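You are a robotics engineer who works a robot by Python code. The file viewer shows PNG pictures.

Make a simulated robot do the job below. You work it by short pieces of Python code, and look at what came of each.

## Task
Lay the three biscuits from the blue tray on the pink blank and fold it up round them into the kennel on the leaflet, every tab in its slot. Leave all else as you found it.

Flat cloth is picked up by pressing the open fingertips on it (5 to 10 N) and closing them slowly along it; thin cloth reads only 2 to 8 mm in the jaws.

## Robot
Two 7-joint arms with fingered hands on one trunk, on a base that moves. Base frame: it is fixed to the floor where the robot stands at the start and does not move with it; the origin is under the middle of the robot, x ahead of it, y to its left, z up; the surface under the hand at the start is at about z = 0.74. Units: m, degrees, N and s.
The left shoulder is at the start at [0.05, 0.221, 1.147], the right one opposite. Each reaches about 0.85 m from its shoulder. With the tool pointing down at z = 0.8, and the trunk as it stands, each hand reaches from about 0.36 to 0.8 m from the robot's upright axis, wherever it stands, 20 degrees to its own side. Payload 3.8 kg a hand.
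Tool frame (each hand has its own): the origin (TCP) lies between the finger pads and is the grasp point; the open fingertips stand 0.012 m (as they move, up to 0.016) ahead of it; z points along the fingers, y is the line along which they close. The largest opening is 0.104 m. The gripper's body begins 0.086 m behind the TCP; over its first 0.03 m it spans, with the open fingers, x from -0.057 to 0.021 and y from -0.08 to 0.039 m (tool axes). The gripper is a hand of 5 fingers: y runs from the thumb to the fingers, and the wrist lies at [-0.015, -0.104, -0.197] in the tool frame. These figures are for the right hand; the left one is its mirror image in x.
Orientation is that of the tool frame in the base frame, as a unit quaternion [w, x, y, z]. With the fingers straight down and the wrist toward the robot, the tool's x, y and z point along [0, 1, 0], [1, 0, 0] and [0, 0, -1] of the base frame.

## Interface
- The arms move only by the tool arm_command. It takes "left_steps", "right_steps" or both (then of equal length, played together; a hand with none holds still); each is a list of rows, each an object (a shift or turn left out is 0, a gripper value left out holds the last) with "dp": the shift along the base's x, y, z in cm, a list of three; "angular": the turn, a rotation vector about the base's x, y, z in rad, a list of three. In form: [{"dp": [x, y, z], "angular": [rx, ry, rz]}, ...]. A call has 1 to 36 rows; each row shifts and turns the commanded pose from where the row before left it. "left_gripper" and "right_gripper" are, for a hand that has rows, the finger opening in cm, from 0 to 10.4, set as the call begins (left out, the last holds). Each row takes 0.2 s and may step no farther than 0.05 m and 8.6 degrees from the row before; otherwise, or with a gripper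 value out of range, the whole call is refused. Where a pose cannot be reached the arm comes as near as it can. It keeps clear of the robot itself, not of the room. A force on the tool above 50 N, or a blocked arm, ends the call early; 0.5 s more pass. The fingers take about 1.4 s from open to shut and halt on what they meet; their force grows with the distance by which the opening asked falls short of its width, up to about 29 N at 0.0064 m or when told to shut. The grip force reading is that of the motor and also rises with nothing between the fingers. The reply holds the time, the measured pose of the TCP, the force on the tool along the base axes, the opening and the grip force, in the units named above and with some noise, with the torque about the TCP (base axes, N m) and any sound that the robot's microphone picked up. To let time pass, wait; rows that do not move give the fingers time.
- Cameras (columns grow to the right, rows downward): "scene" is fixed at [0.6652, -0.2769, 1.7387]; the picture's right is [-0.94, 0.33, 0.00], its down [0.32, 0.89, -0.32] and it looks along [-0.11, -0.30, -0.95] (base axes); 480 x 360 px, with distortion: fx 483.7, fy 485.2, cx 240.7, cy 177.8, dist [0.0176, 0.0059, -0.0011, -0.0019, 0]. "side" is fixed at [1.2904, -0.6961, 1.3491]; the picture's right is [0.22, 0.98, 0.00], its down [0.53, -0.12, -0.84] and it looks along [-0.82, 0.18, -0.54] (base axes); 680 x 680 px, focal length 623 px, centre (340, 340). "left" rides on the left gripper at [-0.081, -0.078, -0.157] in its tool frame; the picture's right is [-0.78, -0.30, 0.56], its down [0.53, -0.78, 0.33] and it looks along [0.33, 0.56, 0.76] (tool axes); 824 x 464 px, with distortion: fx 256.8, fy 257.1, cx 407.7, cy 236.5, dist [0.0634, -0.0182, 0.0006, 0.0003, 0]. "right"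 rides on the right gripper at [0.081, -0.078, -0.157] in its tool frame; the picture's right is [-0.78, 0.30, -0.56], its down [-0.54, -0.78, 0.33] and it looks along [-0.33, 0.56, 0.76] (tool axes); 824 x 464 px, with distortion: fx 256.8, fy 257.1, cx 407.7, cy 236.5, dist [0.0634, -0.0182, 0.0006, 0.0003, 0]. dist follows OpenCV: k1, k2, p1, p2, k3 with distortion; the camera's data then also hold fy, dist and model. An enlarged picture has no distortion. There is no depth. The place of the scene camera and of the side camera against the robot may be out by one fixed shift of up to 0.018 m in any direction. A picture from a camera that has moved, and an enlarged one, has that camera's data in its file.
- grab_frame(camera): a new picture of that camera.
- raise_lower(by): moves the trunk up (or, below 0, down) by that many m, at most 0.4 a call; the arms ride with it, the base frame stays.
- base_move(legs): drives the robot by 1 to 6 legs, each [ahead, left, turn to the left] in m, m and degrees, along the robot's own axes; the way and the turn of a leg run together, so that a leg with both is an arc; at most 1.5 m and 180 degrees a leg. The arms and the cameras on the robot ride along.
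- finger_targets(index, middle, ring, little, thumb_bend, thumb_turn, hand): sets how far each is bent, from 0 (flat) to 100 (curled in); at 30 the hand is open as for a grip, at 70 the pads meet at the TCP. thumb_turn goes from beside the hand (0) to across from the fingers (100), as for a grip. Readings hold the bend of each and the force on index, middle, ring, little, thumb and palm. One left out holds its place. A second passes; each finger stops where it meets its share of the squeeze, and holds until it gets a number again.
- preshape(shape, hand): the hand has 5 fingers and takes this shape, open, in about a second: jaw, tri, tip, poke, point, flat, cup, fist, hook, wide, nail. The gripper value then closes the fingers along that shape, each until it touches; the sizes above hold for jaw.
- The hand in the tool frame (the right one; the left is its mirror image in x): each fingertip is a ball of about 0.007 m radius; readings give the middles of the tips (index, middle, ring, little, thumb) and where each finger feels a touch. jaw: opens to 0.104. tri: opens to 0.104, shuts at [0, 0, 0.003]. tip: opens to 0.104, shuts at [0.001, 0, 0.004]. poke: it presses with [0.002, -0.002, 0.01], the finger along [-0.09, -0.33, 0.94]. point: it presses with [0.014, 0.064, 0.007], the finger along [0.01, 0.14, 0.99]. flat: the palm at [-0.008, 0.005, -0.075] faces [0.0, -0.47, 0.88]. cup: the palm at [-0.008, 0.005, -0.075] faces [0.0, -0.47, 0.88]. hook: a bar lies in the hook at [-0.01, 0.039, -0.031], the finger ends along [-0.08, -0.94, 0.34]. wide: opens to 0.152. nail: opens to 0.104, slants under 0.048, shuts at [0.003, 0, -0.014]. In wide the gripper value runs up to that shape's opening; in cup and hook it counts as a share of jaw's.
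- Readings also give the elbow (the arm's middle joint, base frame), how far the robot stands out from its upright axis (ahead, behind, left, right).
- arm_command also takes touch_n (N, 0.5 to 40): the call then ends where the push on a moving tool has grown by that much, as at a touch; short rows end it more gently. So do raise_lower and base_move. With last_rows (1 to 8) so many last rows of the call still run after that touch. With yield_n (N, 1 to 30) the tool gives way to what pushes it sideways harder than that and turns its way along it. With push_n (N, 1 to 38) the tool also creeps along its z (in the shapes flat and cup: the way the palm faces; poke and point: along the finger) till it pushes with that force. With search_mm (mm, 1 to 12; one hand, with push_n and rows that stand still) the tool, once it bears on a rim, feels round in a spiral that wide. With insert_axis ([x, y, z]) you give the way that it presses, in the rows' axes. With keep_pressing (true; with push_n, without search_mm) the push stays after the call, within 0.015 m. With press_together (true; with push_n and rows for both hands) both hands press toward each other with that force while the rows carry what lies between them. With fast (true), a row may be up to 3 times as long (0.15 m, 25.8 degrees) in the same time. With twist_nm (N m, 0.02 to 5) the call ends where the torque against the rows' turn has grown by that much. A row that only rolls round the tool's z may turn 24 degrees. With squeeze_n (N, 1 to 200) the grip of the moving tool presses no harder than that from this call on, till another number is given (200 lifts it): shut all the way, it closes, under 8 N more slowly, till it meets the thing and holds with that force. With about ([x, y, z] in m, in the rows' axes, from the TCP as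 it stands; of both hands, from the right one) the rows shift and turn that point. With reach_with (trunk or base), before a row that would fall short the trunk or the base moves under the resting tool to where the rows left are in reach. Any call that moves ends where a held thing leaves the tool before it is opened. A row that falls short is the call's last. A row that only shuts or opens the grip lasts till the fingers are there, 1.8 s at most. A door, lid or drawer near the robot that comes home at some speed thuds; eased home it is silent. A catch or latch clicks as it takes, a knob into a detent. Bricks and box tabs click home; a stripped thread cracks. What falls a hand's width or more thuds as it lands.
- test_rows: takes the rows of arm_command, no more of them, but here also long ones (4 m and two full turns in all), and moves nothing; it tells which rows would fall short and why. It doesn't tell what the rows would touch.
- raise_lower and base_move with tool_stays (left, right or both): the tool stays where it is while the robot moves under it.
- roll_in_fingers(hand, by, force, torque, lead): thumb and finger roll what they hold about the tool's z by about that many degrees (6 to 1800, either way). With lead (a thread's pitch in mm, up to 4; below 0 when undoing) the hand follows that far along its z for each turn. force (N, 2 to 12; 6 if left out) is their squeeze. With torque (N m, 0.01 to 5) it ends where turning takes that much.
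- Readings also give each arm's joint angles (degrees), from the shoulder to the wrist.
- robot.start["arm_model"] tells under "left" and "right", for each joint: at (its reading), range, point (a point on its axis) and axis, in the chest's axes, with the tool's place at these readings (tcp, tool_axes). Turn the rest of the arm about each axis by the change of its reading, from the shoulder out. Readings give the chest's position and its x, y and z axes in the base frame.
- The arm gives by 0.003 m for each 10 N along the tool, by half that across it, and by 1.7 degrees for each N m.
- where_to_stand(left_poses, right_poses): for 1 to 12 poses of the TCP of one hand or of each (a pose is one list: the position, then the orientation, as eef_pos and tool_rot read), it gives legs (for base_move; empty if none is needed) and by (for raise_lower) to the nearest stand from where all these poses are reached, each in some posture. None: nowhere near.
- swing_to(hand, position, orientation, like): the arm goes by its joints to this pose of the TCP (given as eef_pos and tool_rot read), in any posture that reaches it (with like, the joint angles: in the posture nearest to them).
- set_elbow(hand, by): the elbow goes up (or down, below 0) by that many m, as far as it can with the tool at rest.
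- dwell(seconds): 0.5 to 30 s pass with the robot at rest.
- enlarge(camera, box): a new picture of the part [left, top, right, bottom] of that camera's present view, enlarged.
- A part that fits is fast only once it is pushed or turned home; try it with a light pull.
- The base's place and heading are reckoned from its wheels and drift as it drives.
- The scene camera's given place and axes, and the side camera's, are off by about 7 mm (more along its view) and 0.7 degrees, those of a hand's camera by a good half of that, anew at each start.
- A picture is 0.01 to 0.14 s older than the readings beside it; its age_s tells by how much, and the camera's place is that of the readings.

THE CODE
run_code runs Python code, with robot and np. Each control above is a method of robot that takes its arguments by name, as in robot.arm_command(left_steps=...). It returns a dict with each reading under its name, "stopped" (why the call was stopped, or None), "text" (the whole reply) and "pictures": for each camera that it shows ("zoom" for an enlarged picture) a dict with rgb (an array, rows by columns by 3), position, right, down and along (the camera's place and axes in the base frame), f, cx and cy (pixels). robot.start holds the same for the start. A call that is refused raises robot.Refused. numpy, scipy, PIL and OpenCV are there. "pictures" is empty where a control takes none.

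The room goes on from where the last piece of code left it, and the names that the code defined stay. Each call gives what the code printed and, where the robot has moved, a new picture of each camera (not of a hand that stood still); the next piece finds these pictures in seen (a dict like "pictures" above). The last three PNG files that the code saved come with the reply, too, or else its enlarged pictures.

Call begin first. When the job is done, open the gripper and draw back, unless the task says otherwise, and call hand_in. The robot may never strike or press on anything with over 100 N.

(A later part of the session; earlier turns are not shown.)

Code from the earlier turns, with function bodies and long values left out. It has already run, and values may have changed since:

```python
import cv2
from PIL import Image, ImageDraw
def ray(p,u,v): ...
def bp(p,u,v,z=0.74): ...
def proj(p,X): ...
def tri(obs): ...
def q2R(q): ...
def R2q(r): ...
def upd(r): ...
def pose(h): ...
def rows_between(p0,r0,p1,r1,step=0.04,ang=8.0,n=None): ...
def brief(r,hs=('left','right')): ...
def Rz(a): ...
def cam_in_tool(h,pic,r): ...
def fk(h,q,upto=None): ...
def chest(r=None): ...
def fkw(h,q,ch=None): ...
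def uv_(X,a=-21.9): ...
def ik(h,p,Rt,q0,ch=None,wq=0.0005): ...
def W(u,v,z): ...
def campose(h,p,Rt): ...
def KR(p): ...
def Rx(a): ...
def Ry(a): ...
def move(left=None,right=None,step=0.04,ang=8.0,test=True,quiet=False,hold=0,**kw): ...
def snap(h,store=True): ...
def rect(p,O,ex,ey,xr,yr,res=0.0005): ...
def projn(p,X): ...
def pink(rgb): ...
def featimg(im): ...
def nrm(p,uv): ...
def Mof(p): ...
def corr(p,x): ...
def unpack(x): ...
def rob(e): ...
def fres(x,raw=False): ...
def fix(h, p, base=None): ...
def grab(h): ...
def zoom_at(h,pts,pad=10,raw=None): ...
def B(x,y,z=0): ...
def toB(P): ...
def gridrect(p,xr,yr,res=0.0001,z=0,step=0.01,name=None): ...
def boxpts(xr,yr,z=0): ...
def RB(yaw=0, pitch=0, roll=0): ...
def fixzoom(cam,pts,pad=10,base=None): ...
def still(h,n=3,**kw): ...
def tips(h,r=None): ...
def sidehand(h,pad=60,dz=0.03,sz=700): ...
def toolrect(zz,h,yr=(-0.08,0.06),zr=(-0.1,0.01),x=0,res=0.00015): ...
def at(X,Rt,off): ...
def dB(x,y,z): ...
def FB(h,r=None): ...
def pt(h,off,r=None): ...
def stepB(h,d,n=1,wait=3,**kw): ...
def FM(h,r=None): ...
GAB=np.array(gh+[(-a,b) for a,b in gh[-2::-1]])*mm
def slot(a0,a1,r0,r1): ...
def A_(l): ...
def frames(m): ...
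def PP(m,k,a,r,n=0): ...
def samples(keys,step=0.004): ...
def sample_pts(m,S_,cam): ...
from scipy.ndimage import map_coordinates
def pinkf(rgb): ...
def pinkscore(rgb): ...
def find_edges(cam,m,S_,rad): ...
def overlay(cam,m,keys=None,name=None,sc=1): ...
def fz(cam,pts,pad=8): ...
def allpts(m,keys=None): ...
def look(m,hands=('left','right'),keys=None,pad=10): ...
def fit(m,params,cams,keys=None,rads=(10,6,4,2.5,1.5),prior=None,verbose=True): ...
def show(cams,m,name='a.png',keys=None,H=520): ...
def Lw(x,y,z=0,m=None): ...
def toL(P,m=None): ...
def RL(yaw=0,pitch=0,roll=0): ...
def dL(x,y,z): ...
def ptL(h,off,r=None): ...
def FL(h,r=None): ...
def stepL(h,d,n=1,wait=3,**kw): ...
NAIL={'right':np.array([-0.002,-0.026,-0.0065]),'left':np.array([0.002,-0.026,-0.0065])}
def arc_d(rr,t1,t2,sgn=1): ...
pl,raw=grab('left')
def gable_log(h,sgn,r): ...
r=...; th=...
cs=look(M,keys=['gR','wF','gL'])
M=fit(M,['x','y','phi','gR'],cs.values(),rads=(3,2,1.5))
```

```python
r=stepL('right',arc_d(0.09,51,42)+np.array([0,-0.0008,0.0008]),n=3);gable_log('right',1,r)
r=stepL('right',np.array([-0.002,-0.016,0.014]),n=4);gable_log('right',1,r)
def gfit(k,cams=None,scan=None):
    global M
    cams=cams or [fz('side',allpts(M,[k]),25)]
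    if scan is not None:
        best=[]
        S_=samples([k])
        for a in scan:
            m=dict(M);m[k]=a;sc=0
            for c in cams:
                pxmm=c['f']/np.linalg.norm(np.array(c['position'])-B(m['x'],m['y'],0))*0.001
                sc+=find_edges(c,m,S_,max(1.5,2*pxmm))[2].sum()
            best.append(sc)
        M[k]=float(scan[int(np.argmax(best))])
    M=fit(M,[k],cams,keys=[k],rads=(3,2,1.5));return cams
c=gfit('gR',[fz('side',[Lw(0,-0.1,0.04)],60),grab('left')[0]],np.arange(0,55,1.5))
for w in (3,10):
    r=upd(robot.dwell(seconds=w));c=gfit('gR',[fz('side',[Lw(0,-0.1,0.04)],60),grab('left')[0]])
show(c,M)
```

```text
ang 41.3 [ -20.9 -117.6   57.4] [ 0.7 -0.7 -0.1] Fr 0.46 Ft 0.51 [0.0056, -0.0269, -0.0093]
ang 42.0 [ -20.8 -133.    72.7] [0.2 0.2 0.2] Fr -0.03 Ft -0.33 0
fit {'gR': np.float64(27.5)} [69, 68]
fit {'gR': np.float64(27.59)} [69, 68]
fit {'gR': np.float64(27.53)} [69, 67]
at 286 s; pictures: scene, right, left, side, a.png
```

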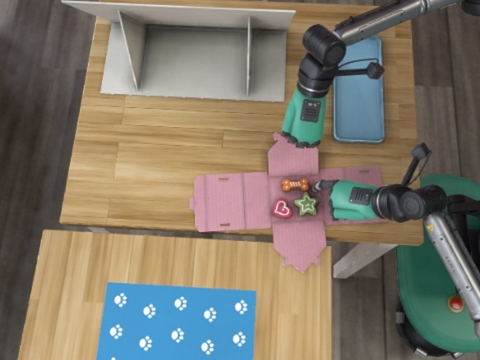

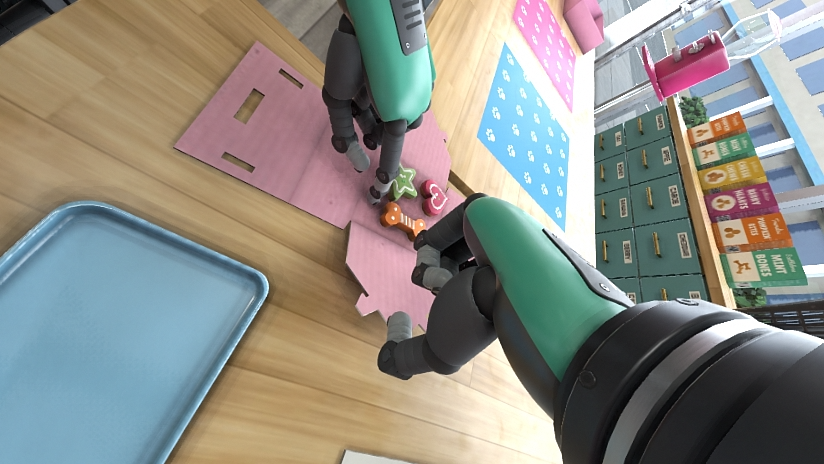

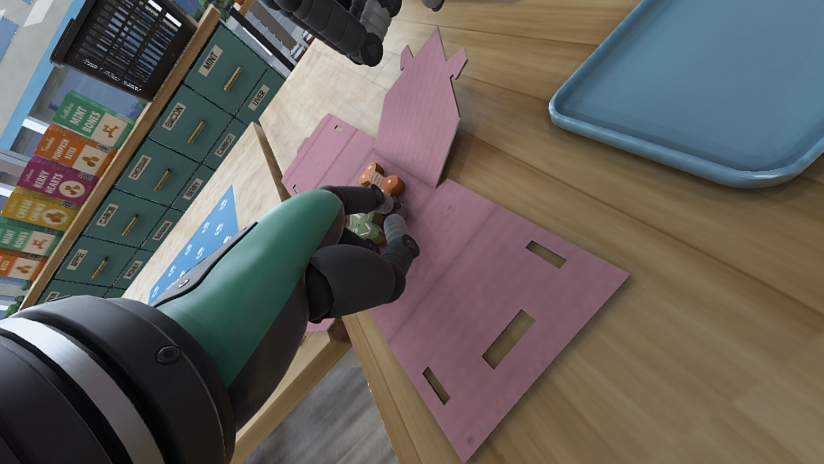

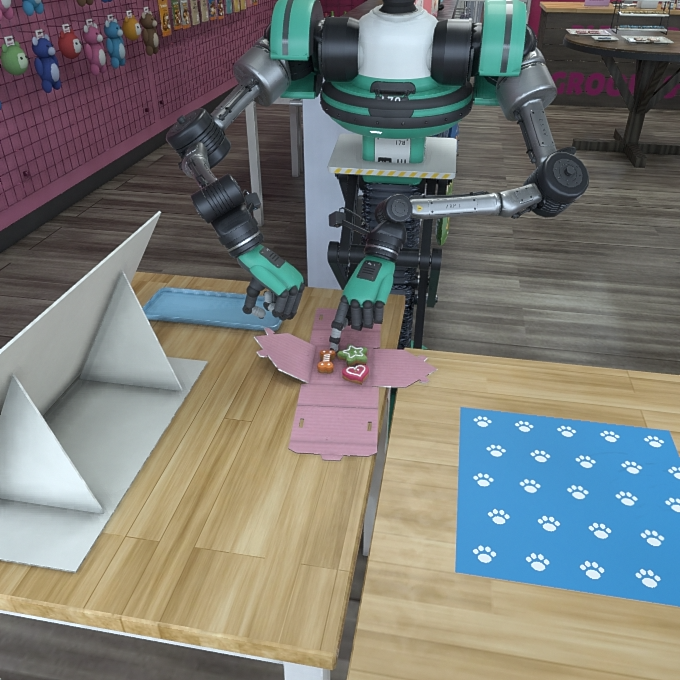

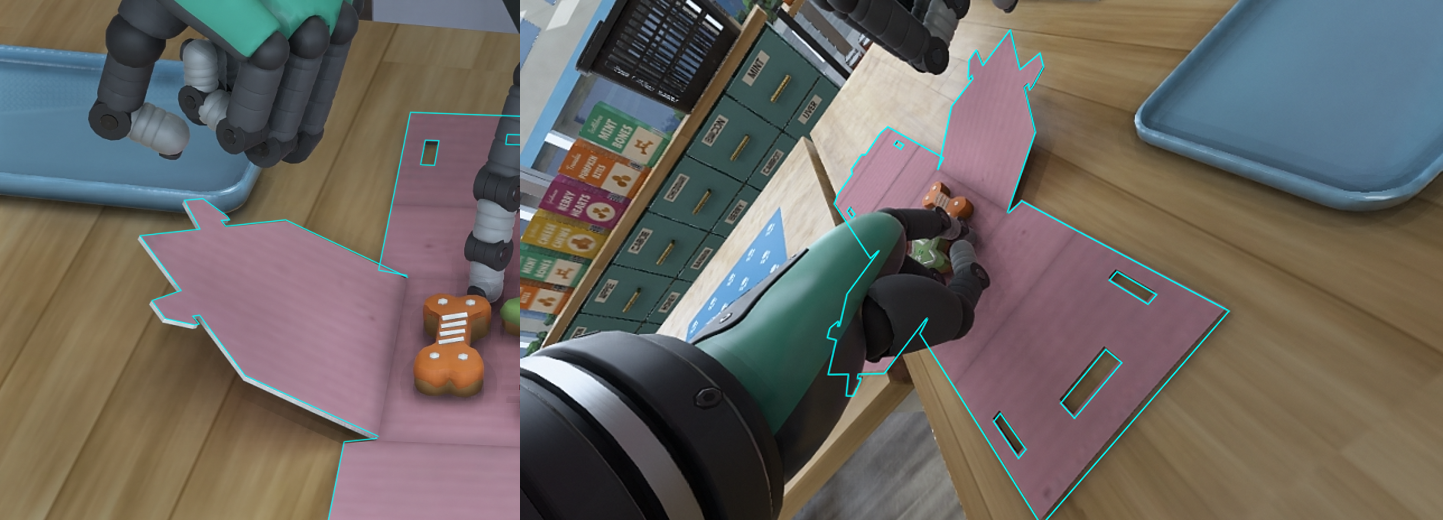

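```python
BALL={'right':np.array([0.001,-0.031,-0.0152]),'left':np.array([-0.001,-0.031,-0.0152])}
def path(h,poses,wait=2,test=True,**kw):
    # poses: list of (tcp position, rotation); one or more rows each
    p,r0=pose(h);rows=[]
    for p1,r1 in poses:
        rows+=rows_between(p,r0,p1,r1,step=kw.get('_step',0.012),ang=6);p,r0=np.array(p1),r1
    kw.pop('_step',None);rows+=[{'dp':[0,0,0]}]*wait
    for i in range(0,len(rows),36):
        a={h+'_steps':rows[i:i+36]}
        if test:
            t=robot.test_rows(**a)['text']
            if 'would fall short' in t: print('NOT MOVED:',t.split('\n')[0]);raise RuntimeError('short')
        r=upd(robot.arm_command(**a,**kw))
        if r['stopped']: print('STOPPED',r['stopped']);break
    say(r);return r
def say(r):
    ex=[l for l in r['text'].split('\n') if any(k in l.lower() for k in('sound','click','thud','heard','microphone','crack'))]
    if ex: print('SOUND:',ex)
def under(k,ang,r_,a=0,d=0.0083):
    m=dict(M);m[k]=ang;return PP(m,k,a,r_,-d)
Rg=RL(80,-5,-6)
path('right',[at(under('gR',27.5,0.128,d=0.012),Rg,BALL['right']),at(under('gR',27.5,0.092,d=0.012),Rg,BALL['right'])],_step=0.008)
print(toL(tips('right')[4])*1000,toL(under('gR',27.5,0.092,d=0.012))*1000,FL('right'))
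for seg in (np.arange(30,61,5),np.arange(65,91,5),[95,100,105]):
    r=path('right',[at(under('gR',a,0.092),Rg,BALL['right']) for a in seg],wait=3,touch_n=5)
    print(seg[-1],toL(tips('right')[4])*1000,toL(under('gR',seg[-1],0.092))*1000,FL('right'),r['right_finger forces'])
    if r['stopped']: break
M['gR']=float(seg[-1]);c=gfit('gR',[fz('side',[Lw(0,-0.05,0.05)],60),grab('left')[0]],np.arange(90,112,1.5));show(c,M)
```

```text
[  -1.5696 -138.7546   30.5686] [   0.     -137.146    31.0367] [ 0.1676 -0.0033 -0.13  ]
60 [   0.5197 -102.6842   74.825 ] [   0.     -103.188    74.7243] [ 0.1966 -0.3178 -0.38  ] [0.0, 0.0, 0.0, 0.0, 0.7, 0.0]
90 [ -1.3841 -59.8937  92.0634] [ -0.  -58.3  91.2] [-0.0378 -0.7296 -0.43  ] [0.1, 0.0, 0.0, 0.0, 0.4, 0.0]
105 [  1.1928 -33.0657  89.3   ] [  0.     -34.2058  90.2134] [ 0.1627 -0.7025 -0.04  ] [0.1, 0.1, 0.0, 0.0, 0.5, 0.1]
fit {'gR': np.float64(105.38)} [36, 18]
at 297 s; pictures: scene, right, left, side, a.png
```

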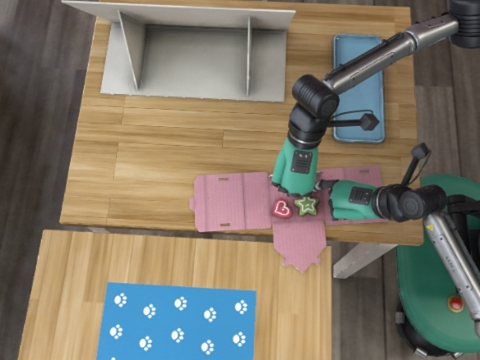

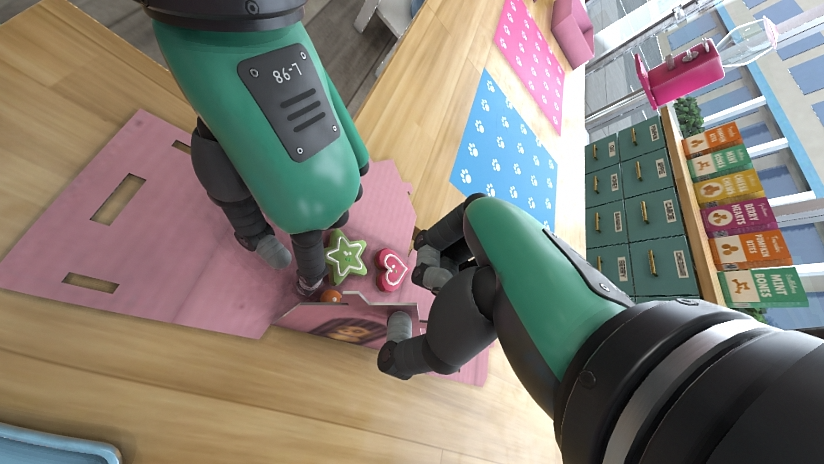

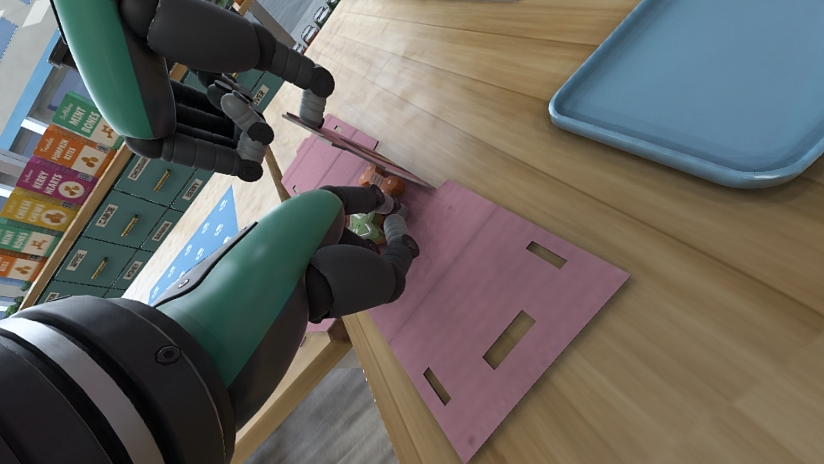

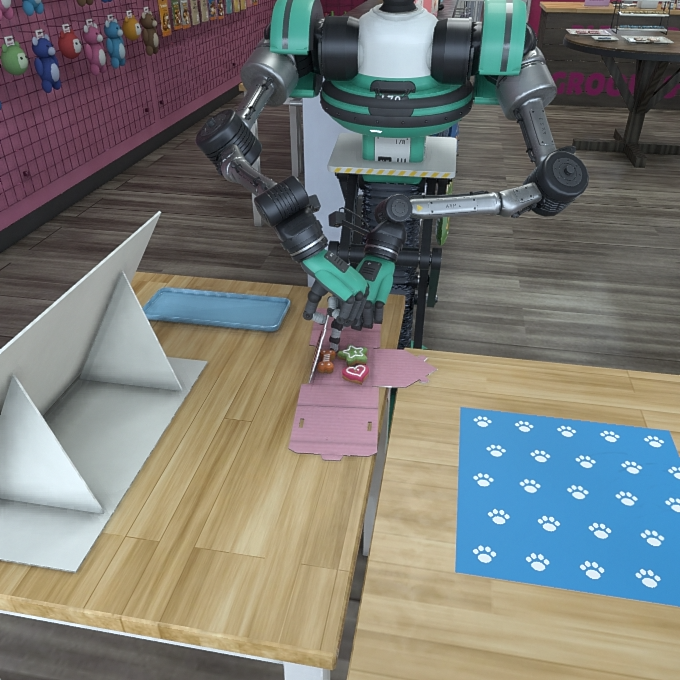

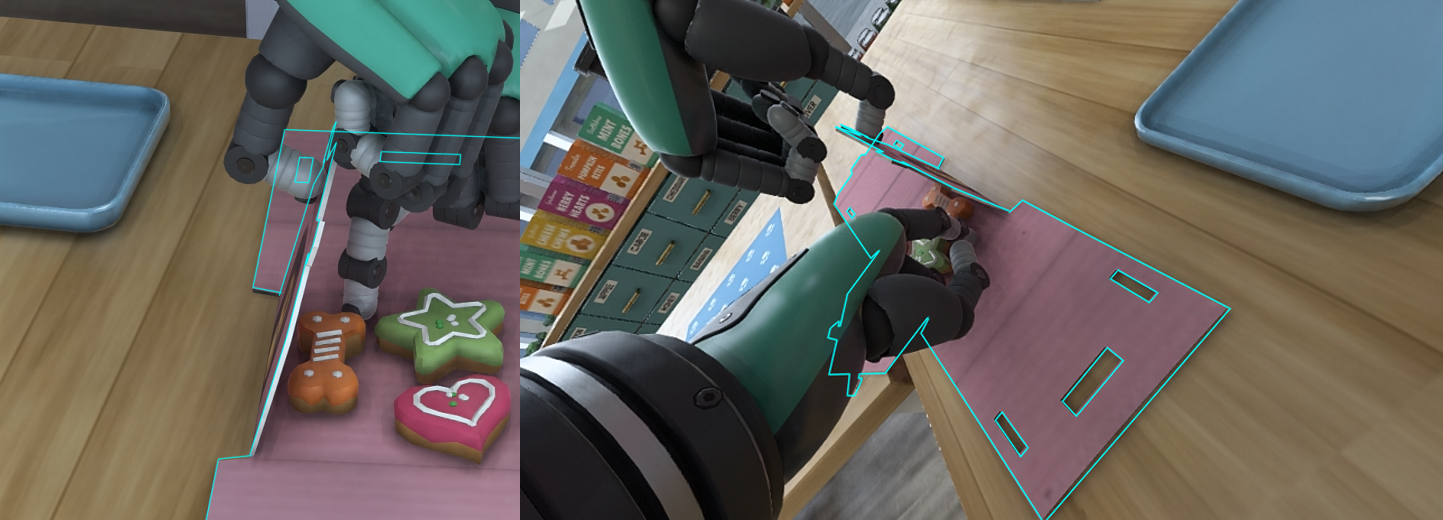

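```python
r=path('right',[at(under('gR',a,0.092),Rg,BALL['right']) for a in (100,95,90,85,80,75,72)],wait=3)
def whitefit(cam,k,ang0,a_sign=1,span=8,m=None):
    # fit the gable angle on its bright cut edge (far side edges seen from the side camera)
    m=dict(m or M);f=cam['rgb'].astype(np.float32);w=cv2.GaussianBlur(f.min(2),(0,0),1.0)
    pts=np.vstack([np.linspace(GAB[i],GAB[i+1],n) for i,n in((0,20),(1,20),(8,20))]);pts=pts[pts[:,1]>0.02]
    A=np.arange(ang0-span,ang0+span,0.1);sc=[]
    for a in A:
        m[k]=a;u=projn(cam,PP(m,k,a_sign*pts[:,0],pts[:,1],0));sc.append(map_coordinates(w,[u[:,1],u[:,0]],order=1).mean())
    sc=cv2.GaussianBlur(np.array(sc)[None],(0,0),2)[0];return float(A[np.argmax(sc)]),float(sc.max()-np.median(sc))
c=[fz('side',[Lw(0,-0.05,0.05)],55),zoom_at('left',[Lw(x,-0.05,z) for x in(-0.055,0.055) for z in(0,0.11)],15)]
print(whitefit(c[0],'gR',82));M['gR']=whitefit(c[0],'gR',82)[0]
for cc in c: fit(M,['gR'],[cc],keys=['gR'],rads=(3,2,1.5))
show(c,M,H=680)
```

```text
(79.69999999999968, 15.9072265625)
fit {'gR': np.float64(71.53)} [42]
fit {'gR': np.float64(78.41)} [7]
at 300 s; pictures: scene, right, side, a.png
```

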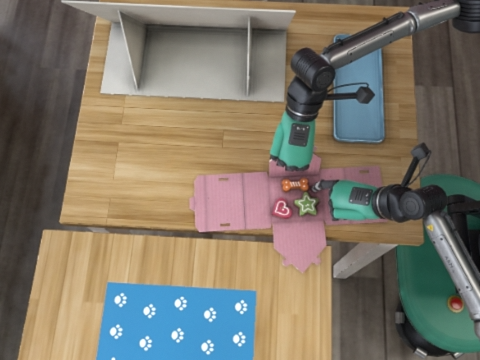

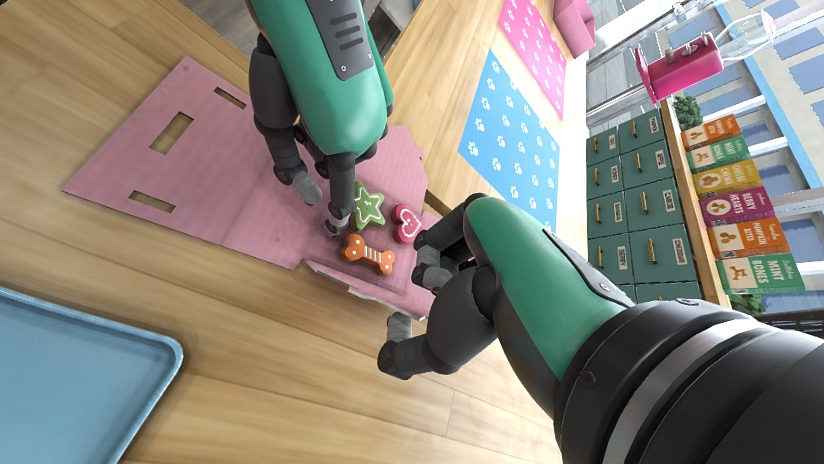

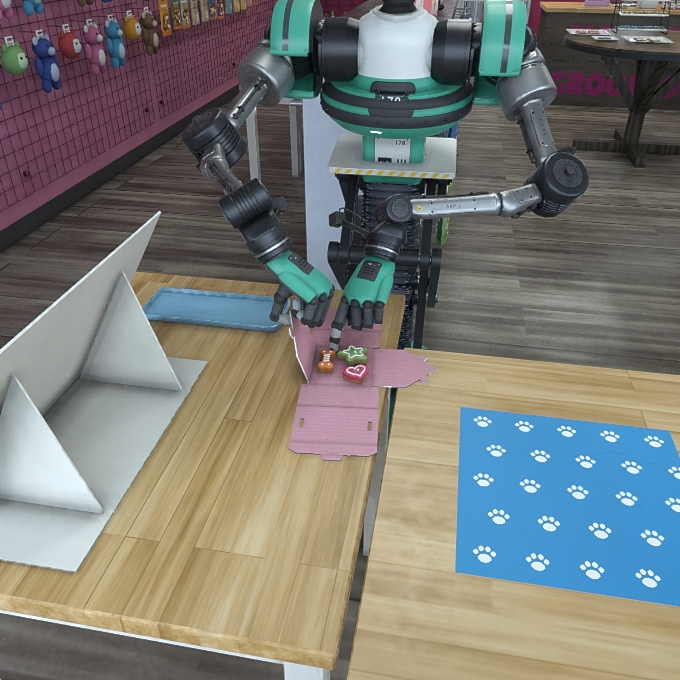

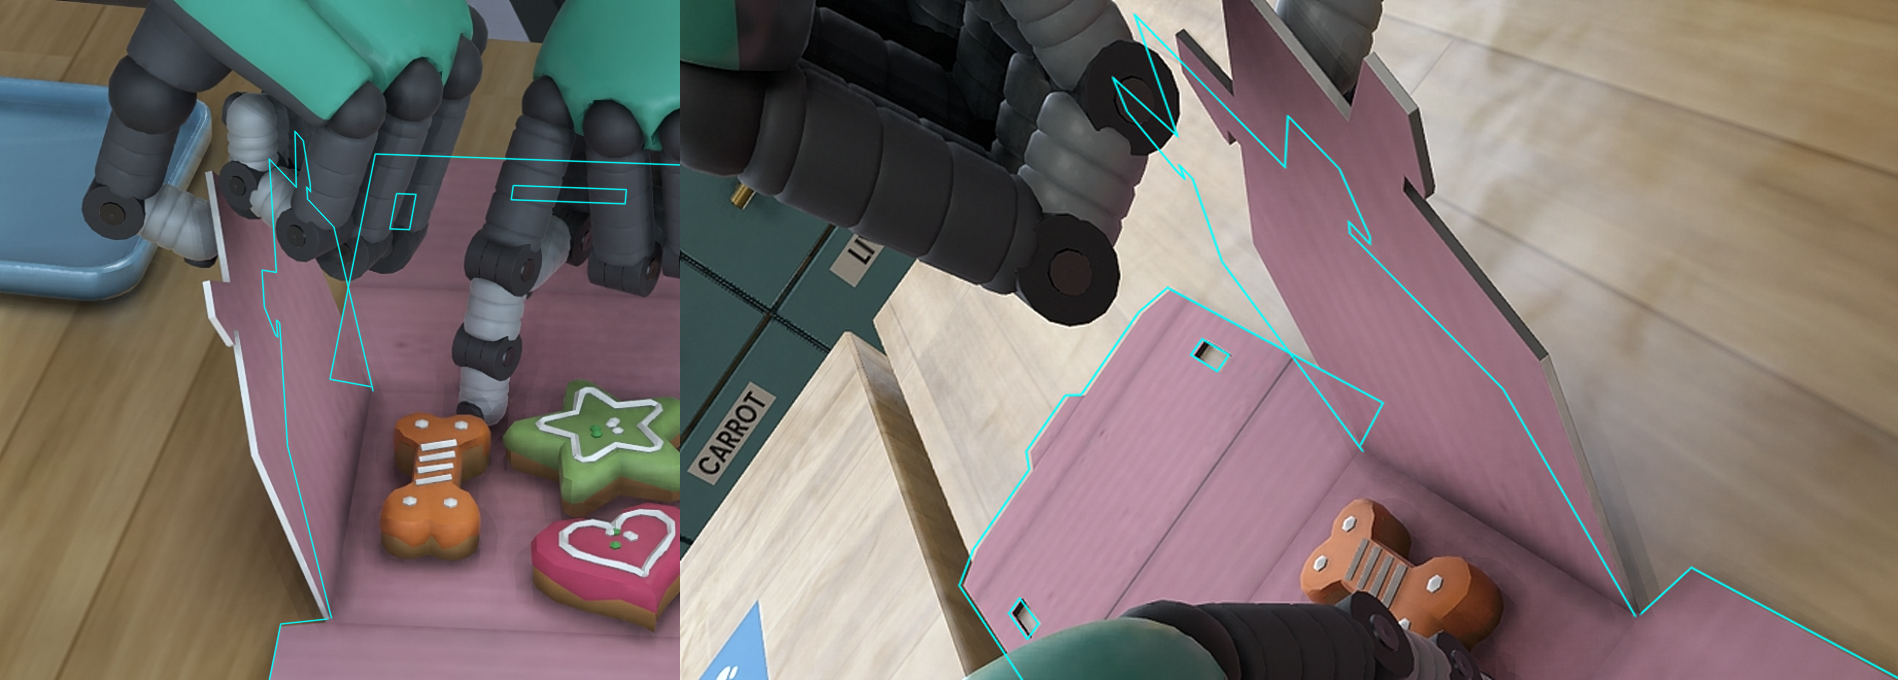

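```python
r=path('right',[at(under('gR',a,0.092),Rg,BALL['right']) for a in (68,64,60,56)],wait=3);print(FL('right'),r['right_finger forces'])
c=[fz('side',[Lw(0,-0.06,0.05)],55),zoom_at('left',[Lw(x,y,z) for x in(-0.055,0.055) for y,z in((-0.05,0),(-0.1,0.11))],15)]
print(whitefit(c[0],'gR',64,span=12));M['gR']=whitefit(c[0],'gR',64,span=12)[0]
for cc in c: fit(M,['gR'],[cc],keys=['gR'],rads=(3,2,1.5))
show(c,M,H=680)
```

```text
[ 0.109   0.1983 -0.09  ] [0.0, 0.0, 0.1, 0.0, 0.0, 0.1]
(65.1000000000002, 78.03361511230469)
fit {'gR': np.float64(65.34)} [31]
fit {'gR': np.float64(65.71)} [53]
at 301 s; pictures: scene, right, left, side, a.png
```

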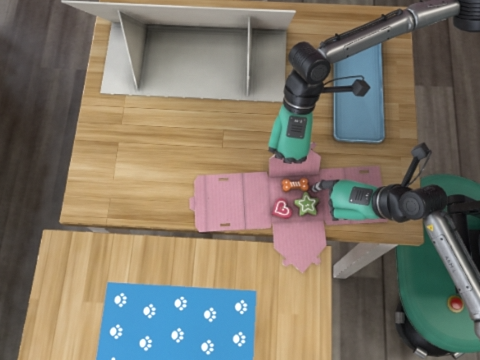

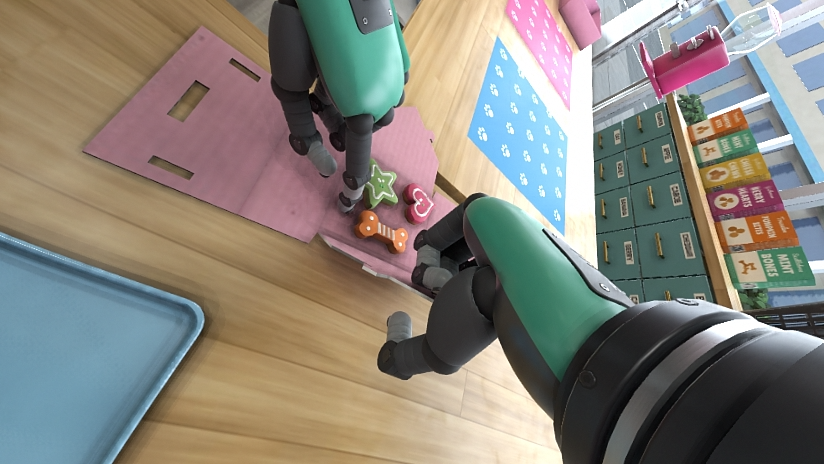

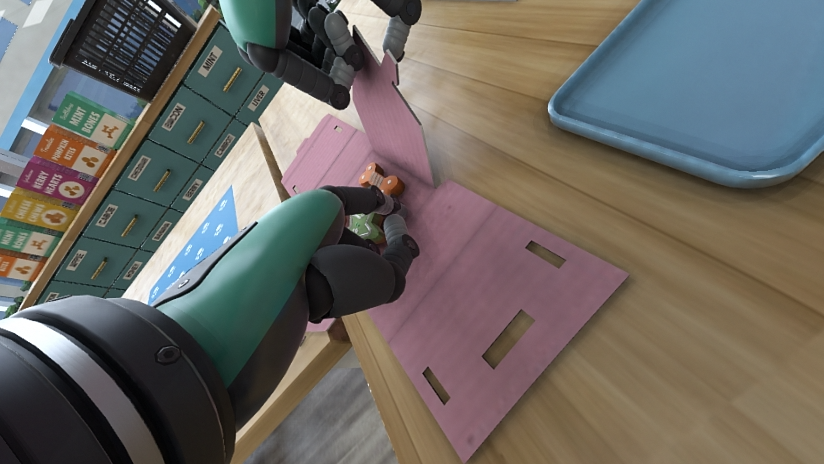

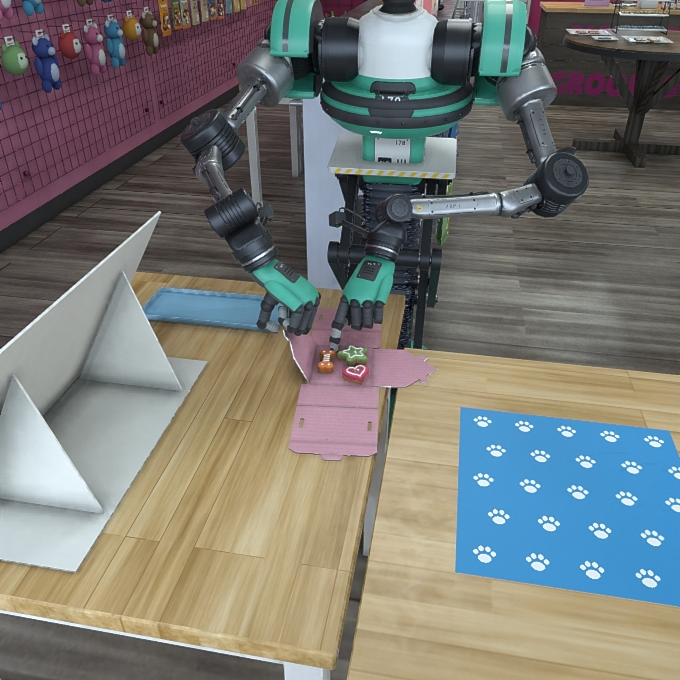

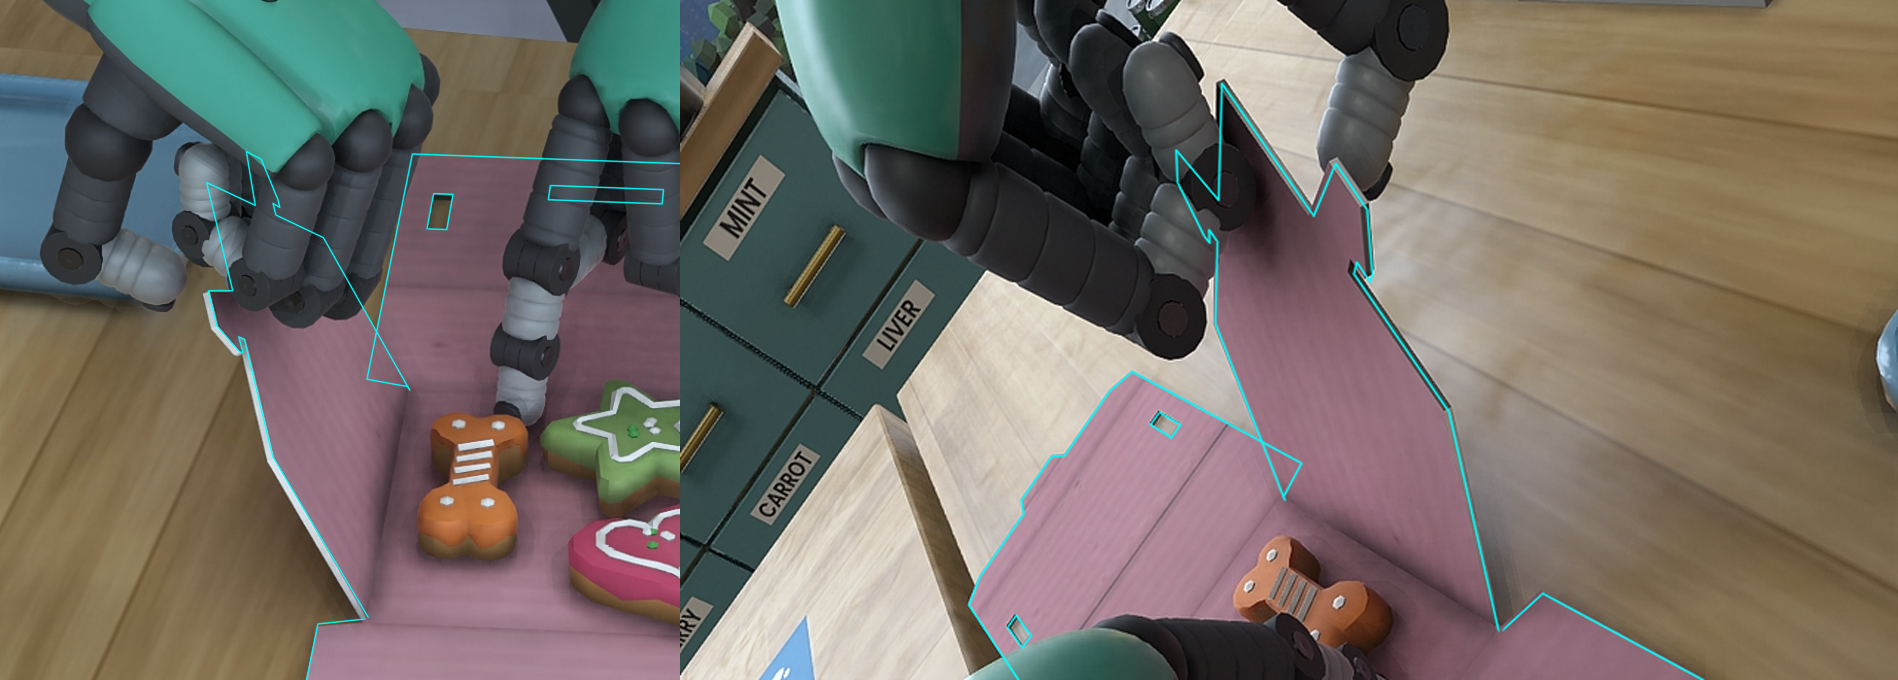

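```python
r=path('right',[at(under('gR',60,0.097),Rg,BALL['right']),at(under('gR',62,0.104),Rg,BALL['right'])],wait=3);print(FL('right'),r['right_finger forces'])
c=[fz('side',[Lw(0,-0.06,0.05)],55),zoom_at('left',[Lw(x,y,z) for x in(-0.055,0.055) for y,z in((-0.05,0),(-0.1,0.11))],15)]
print(whitefit(c[0],'gR',68,span=12));M['gR']=whitefit(c[0],'gR',68,span=12)[0]
for cc in c: fit(M,['gR'],[cc],keys=['gR'],rads=(3,2,1.5))
show(c,M,H=680)
```

```text
[ 0.1599 -0.1201 -0.11  ] [0.0, 0.0, 0.0, 0.0, 0.0, 0.0]
(65.30000000000013, 78.02421569824219)
fit {'gR': np.float64(65.34)} [40]
fit {'gR': np.float64(65.74)} [65]
at 303 s; pictures: scene, right, left, side, a.png
```

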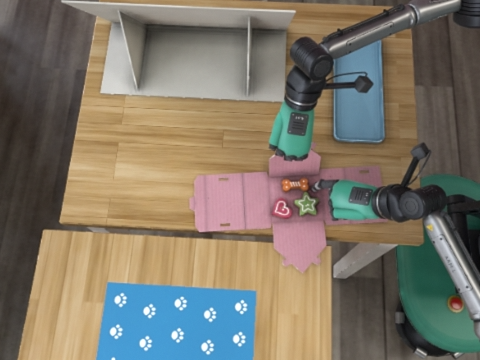

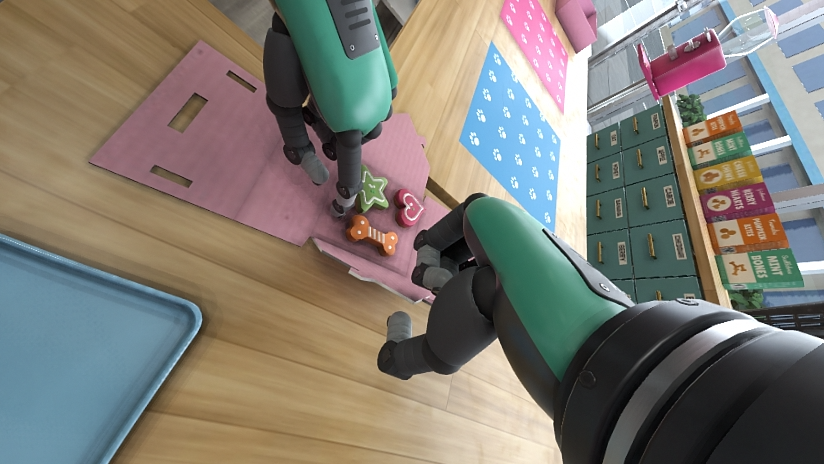

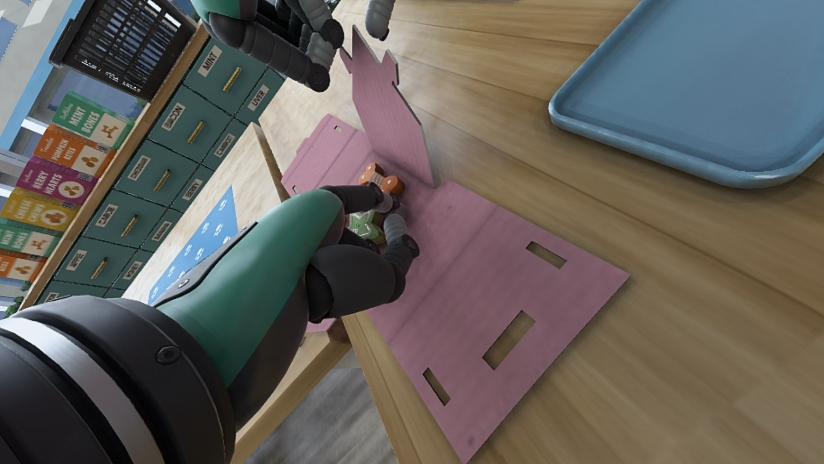

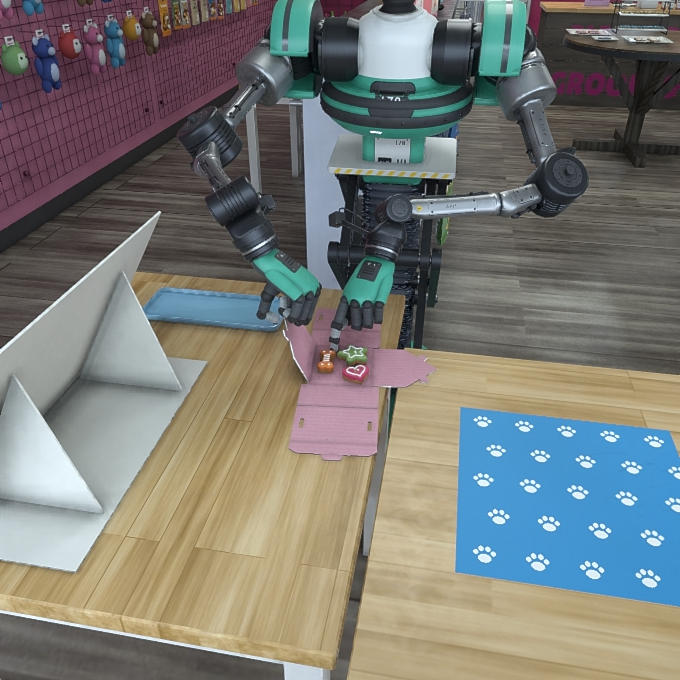

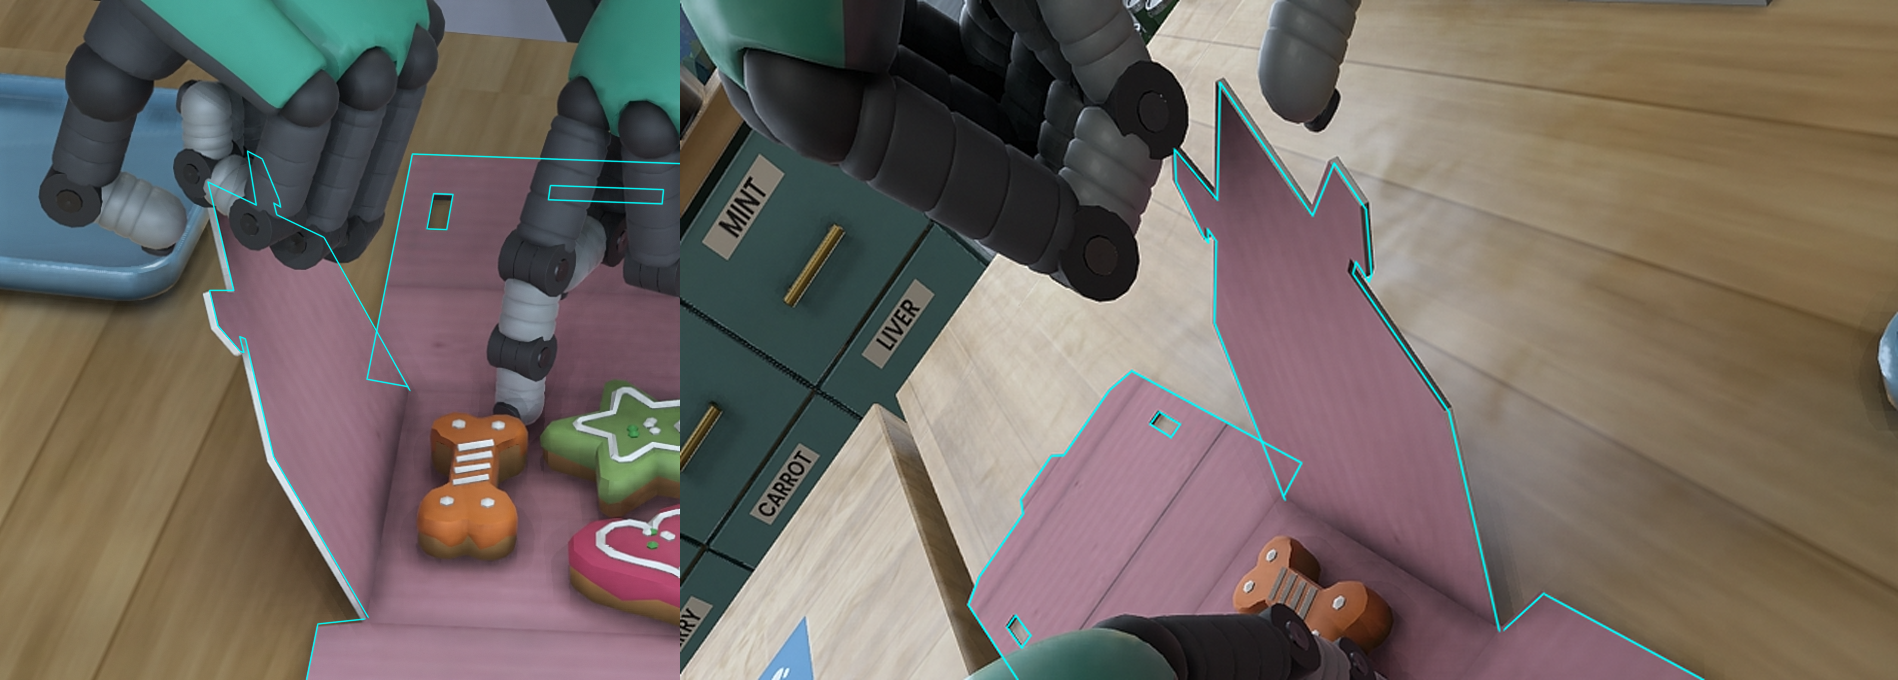

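```python
def meas_g(k,a0,span=14,zoomh=None,showit=False):
    sg=-1 if k=='gR' else 1
    c=[fz('side',[Lw(0,sg*0.05,0.05)],55)]
    a,q=whitefit(c[0],k,a0,span=span);M[k]=a;out=f'{k} white {a:.1f} q={q:.0f}'
    if zoomh:
        c.append(zoom_at(zoomh,allpts(M,[k]),15));out+=' hand %.1f'%fit(M,[k],[c[1]],keys=[k],rads=(3,2,1.5),verbose=False)[k]
    print(out)
    if showit: show(c,M,H=680)
    return a
for a in (70,75,80,90,100,105):
    r=path('right',[at(under('gR',a,0.092),Rg,BALL['right'])],wait=0,_step=0.006)
    r=upd(robot.dwell(seconds=1.5));print(a,FL('right'),r['right_finger forces'][4])
for i in range(3):
    r=upd(robot.dwell(seconds=5));print(FL('right'),r['right_finger forces'][4])
r=path('right',[at(under('gR',a,0.092+0.012*(105-a)/43),Rg,BALL['right']) for a in (100,95,90,85,80,75,70,66,63)],wait=3)
meas_g('gR',68,zoomh='left',showit=True)
```

```text
70 [ 0.0202 -0.2128 -0.13  ] 0.1
75 [ 0.0307 -0.1056  0.1   ] 0.1
80 [-0.059  -0.2984  0.08  ] 0.1
90 [ 0.0555 -0.692   0.04  ] 0.3
100 [ 0.3125 -0.4298 -0.07  ] 0.2
105 [ 0.1761 -0.3549  0.07  ] 0.2
[-0.007  -0.2624 -0.01  ] 0.4
[ 0.0373 -0.3432  0.07  ] 0.3
[ 0.099  -0.3045  0.01  ] 0.4
gR white 73.4 q=85 hand 73.9
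at 336 s; pictures: scene, right, left, side, a.png
```

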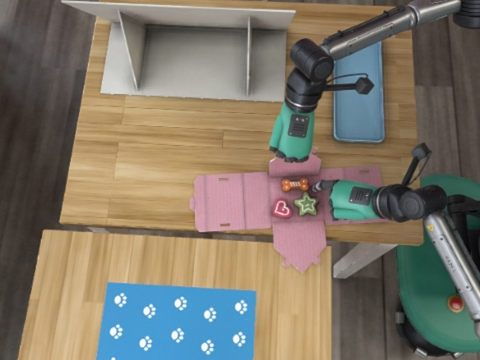

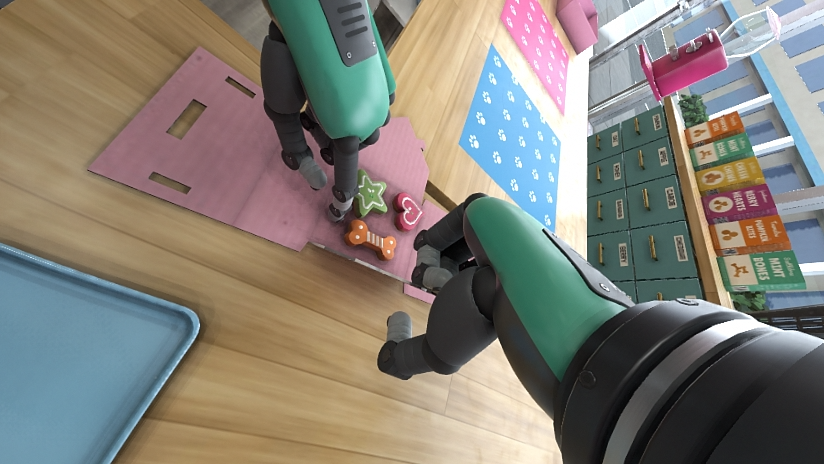

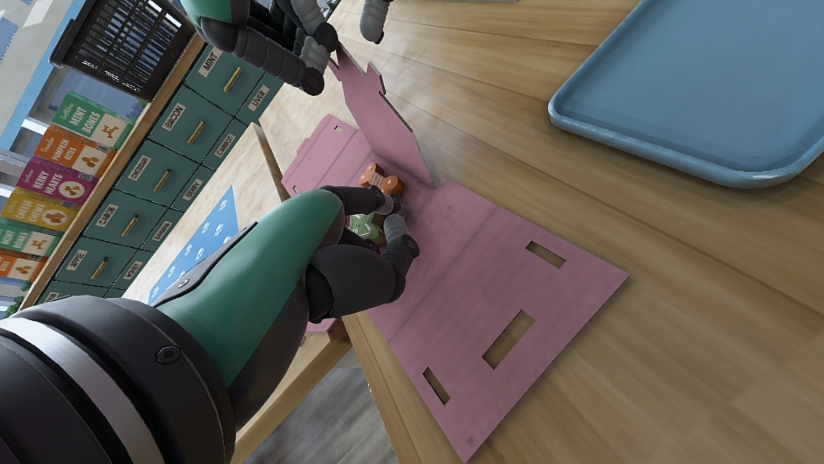

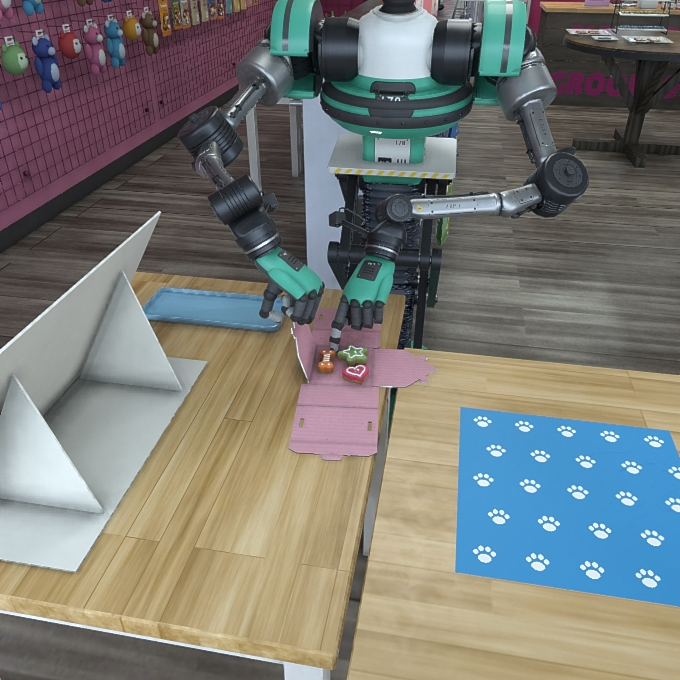

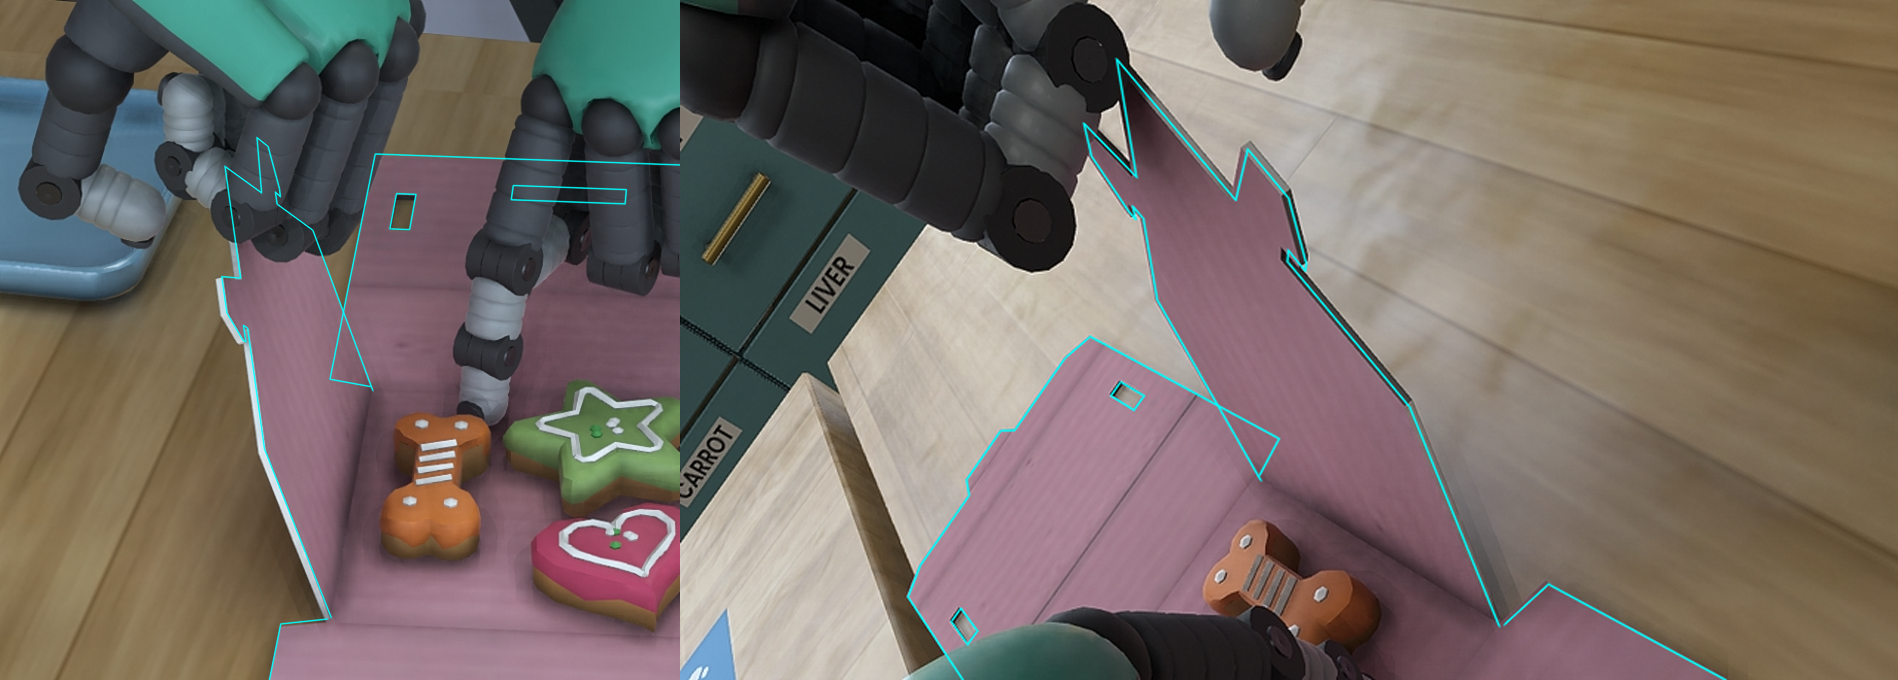

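```python
r=path('right',[at(under('gR',68,0.112),Rg,BALL['right'])],wait=3)
a0=meas_g('gR',75,zoomh='left')
def overfold(h,k,Rg,a_from,a_to,hold,back,r_=0.092,r_out=0.106):
    r=path(h,[at(under(k,a_from-4,r_+0.006),Rg,BALL[h])]+[at(under(k,a,r_),Rg,BALL[h]) for a in list(np.arange(a_from,a_to,5))+[a_to]],wait=2,touch_n=3)
    if r['stopped']: return None
    a=meas_g(k,a_to,span=5);print('F',FL(h),r[h+'_finger forces'])
    if hold: r=upd(robot.dwell(seconds=hold));print('F after',FL(h),r[h+'_finger forces'][4])
    seq=list(np.arange(a_to-5,back,-5))+[back]
    r=path(h,[at(under(k,a,r_+(r_out-r_)*min(1,(a_to-a)/(a_to-back))**2),Rg,BALL[h]) for a in seq],wait=3)
    return meas_g(k,back+6,span=10,zoomh='left' if h=='right' else 'right',showit=True)
a1=overfold('right','gR',Rg,a0,116,25,76)
```

```text
gR white 73.5 q=82 hand 73.8
gR white 116.4 q=94
F [-0.0651 -0.4564  0.29  ] [0.0, 0.0, 0.0, 0.0, 0.4, 0.0]
F after [ 0.0113 -0.3612  0.18  ] 0.3
gR white 91.1 q=95 hand 91.3
at 368 s; pictures: scene, right, left, side, a.png
```

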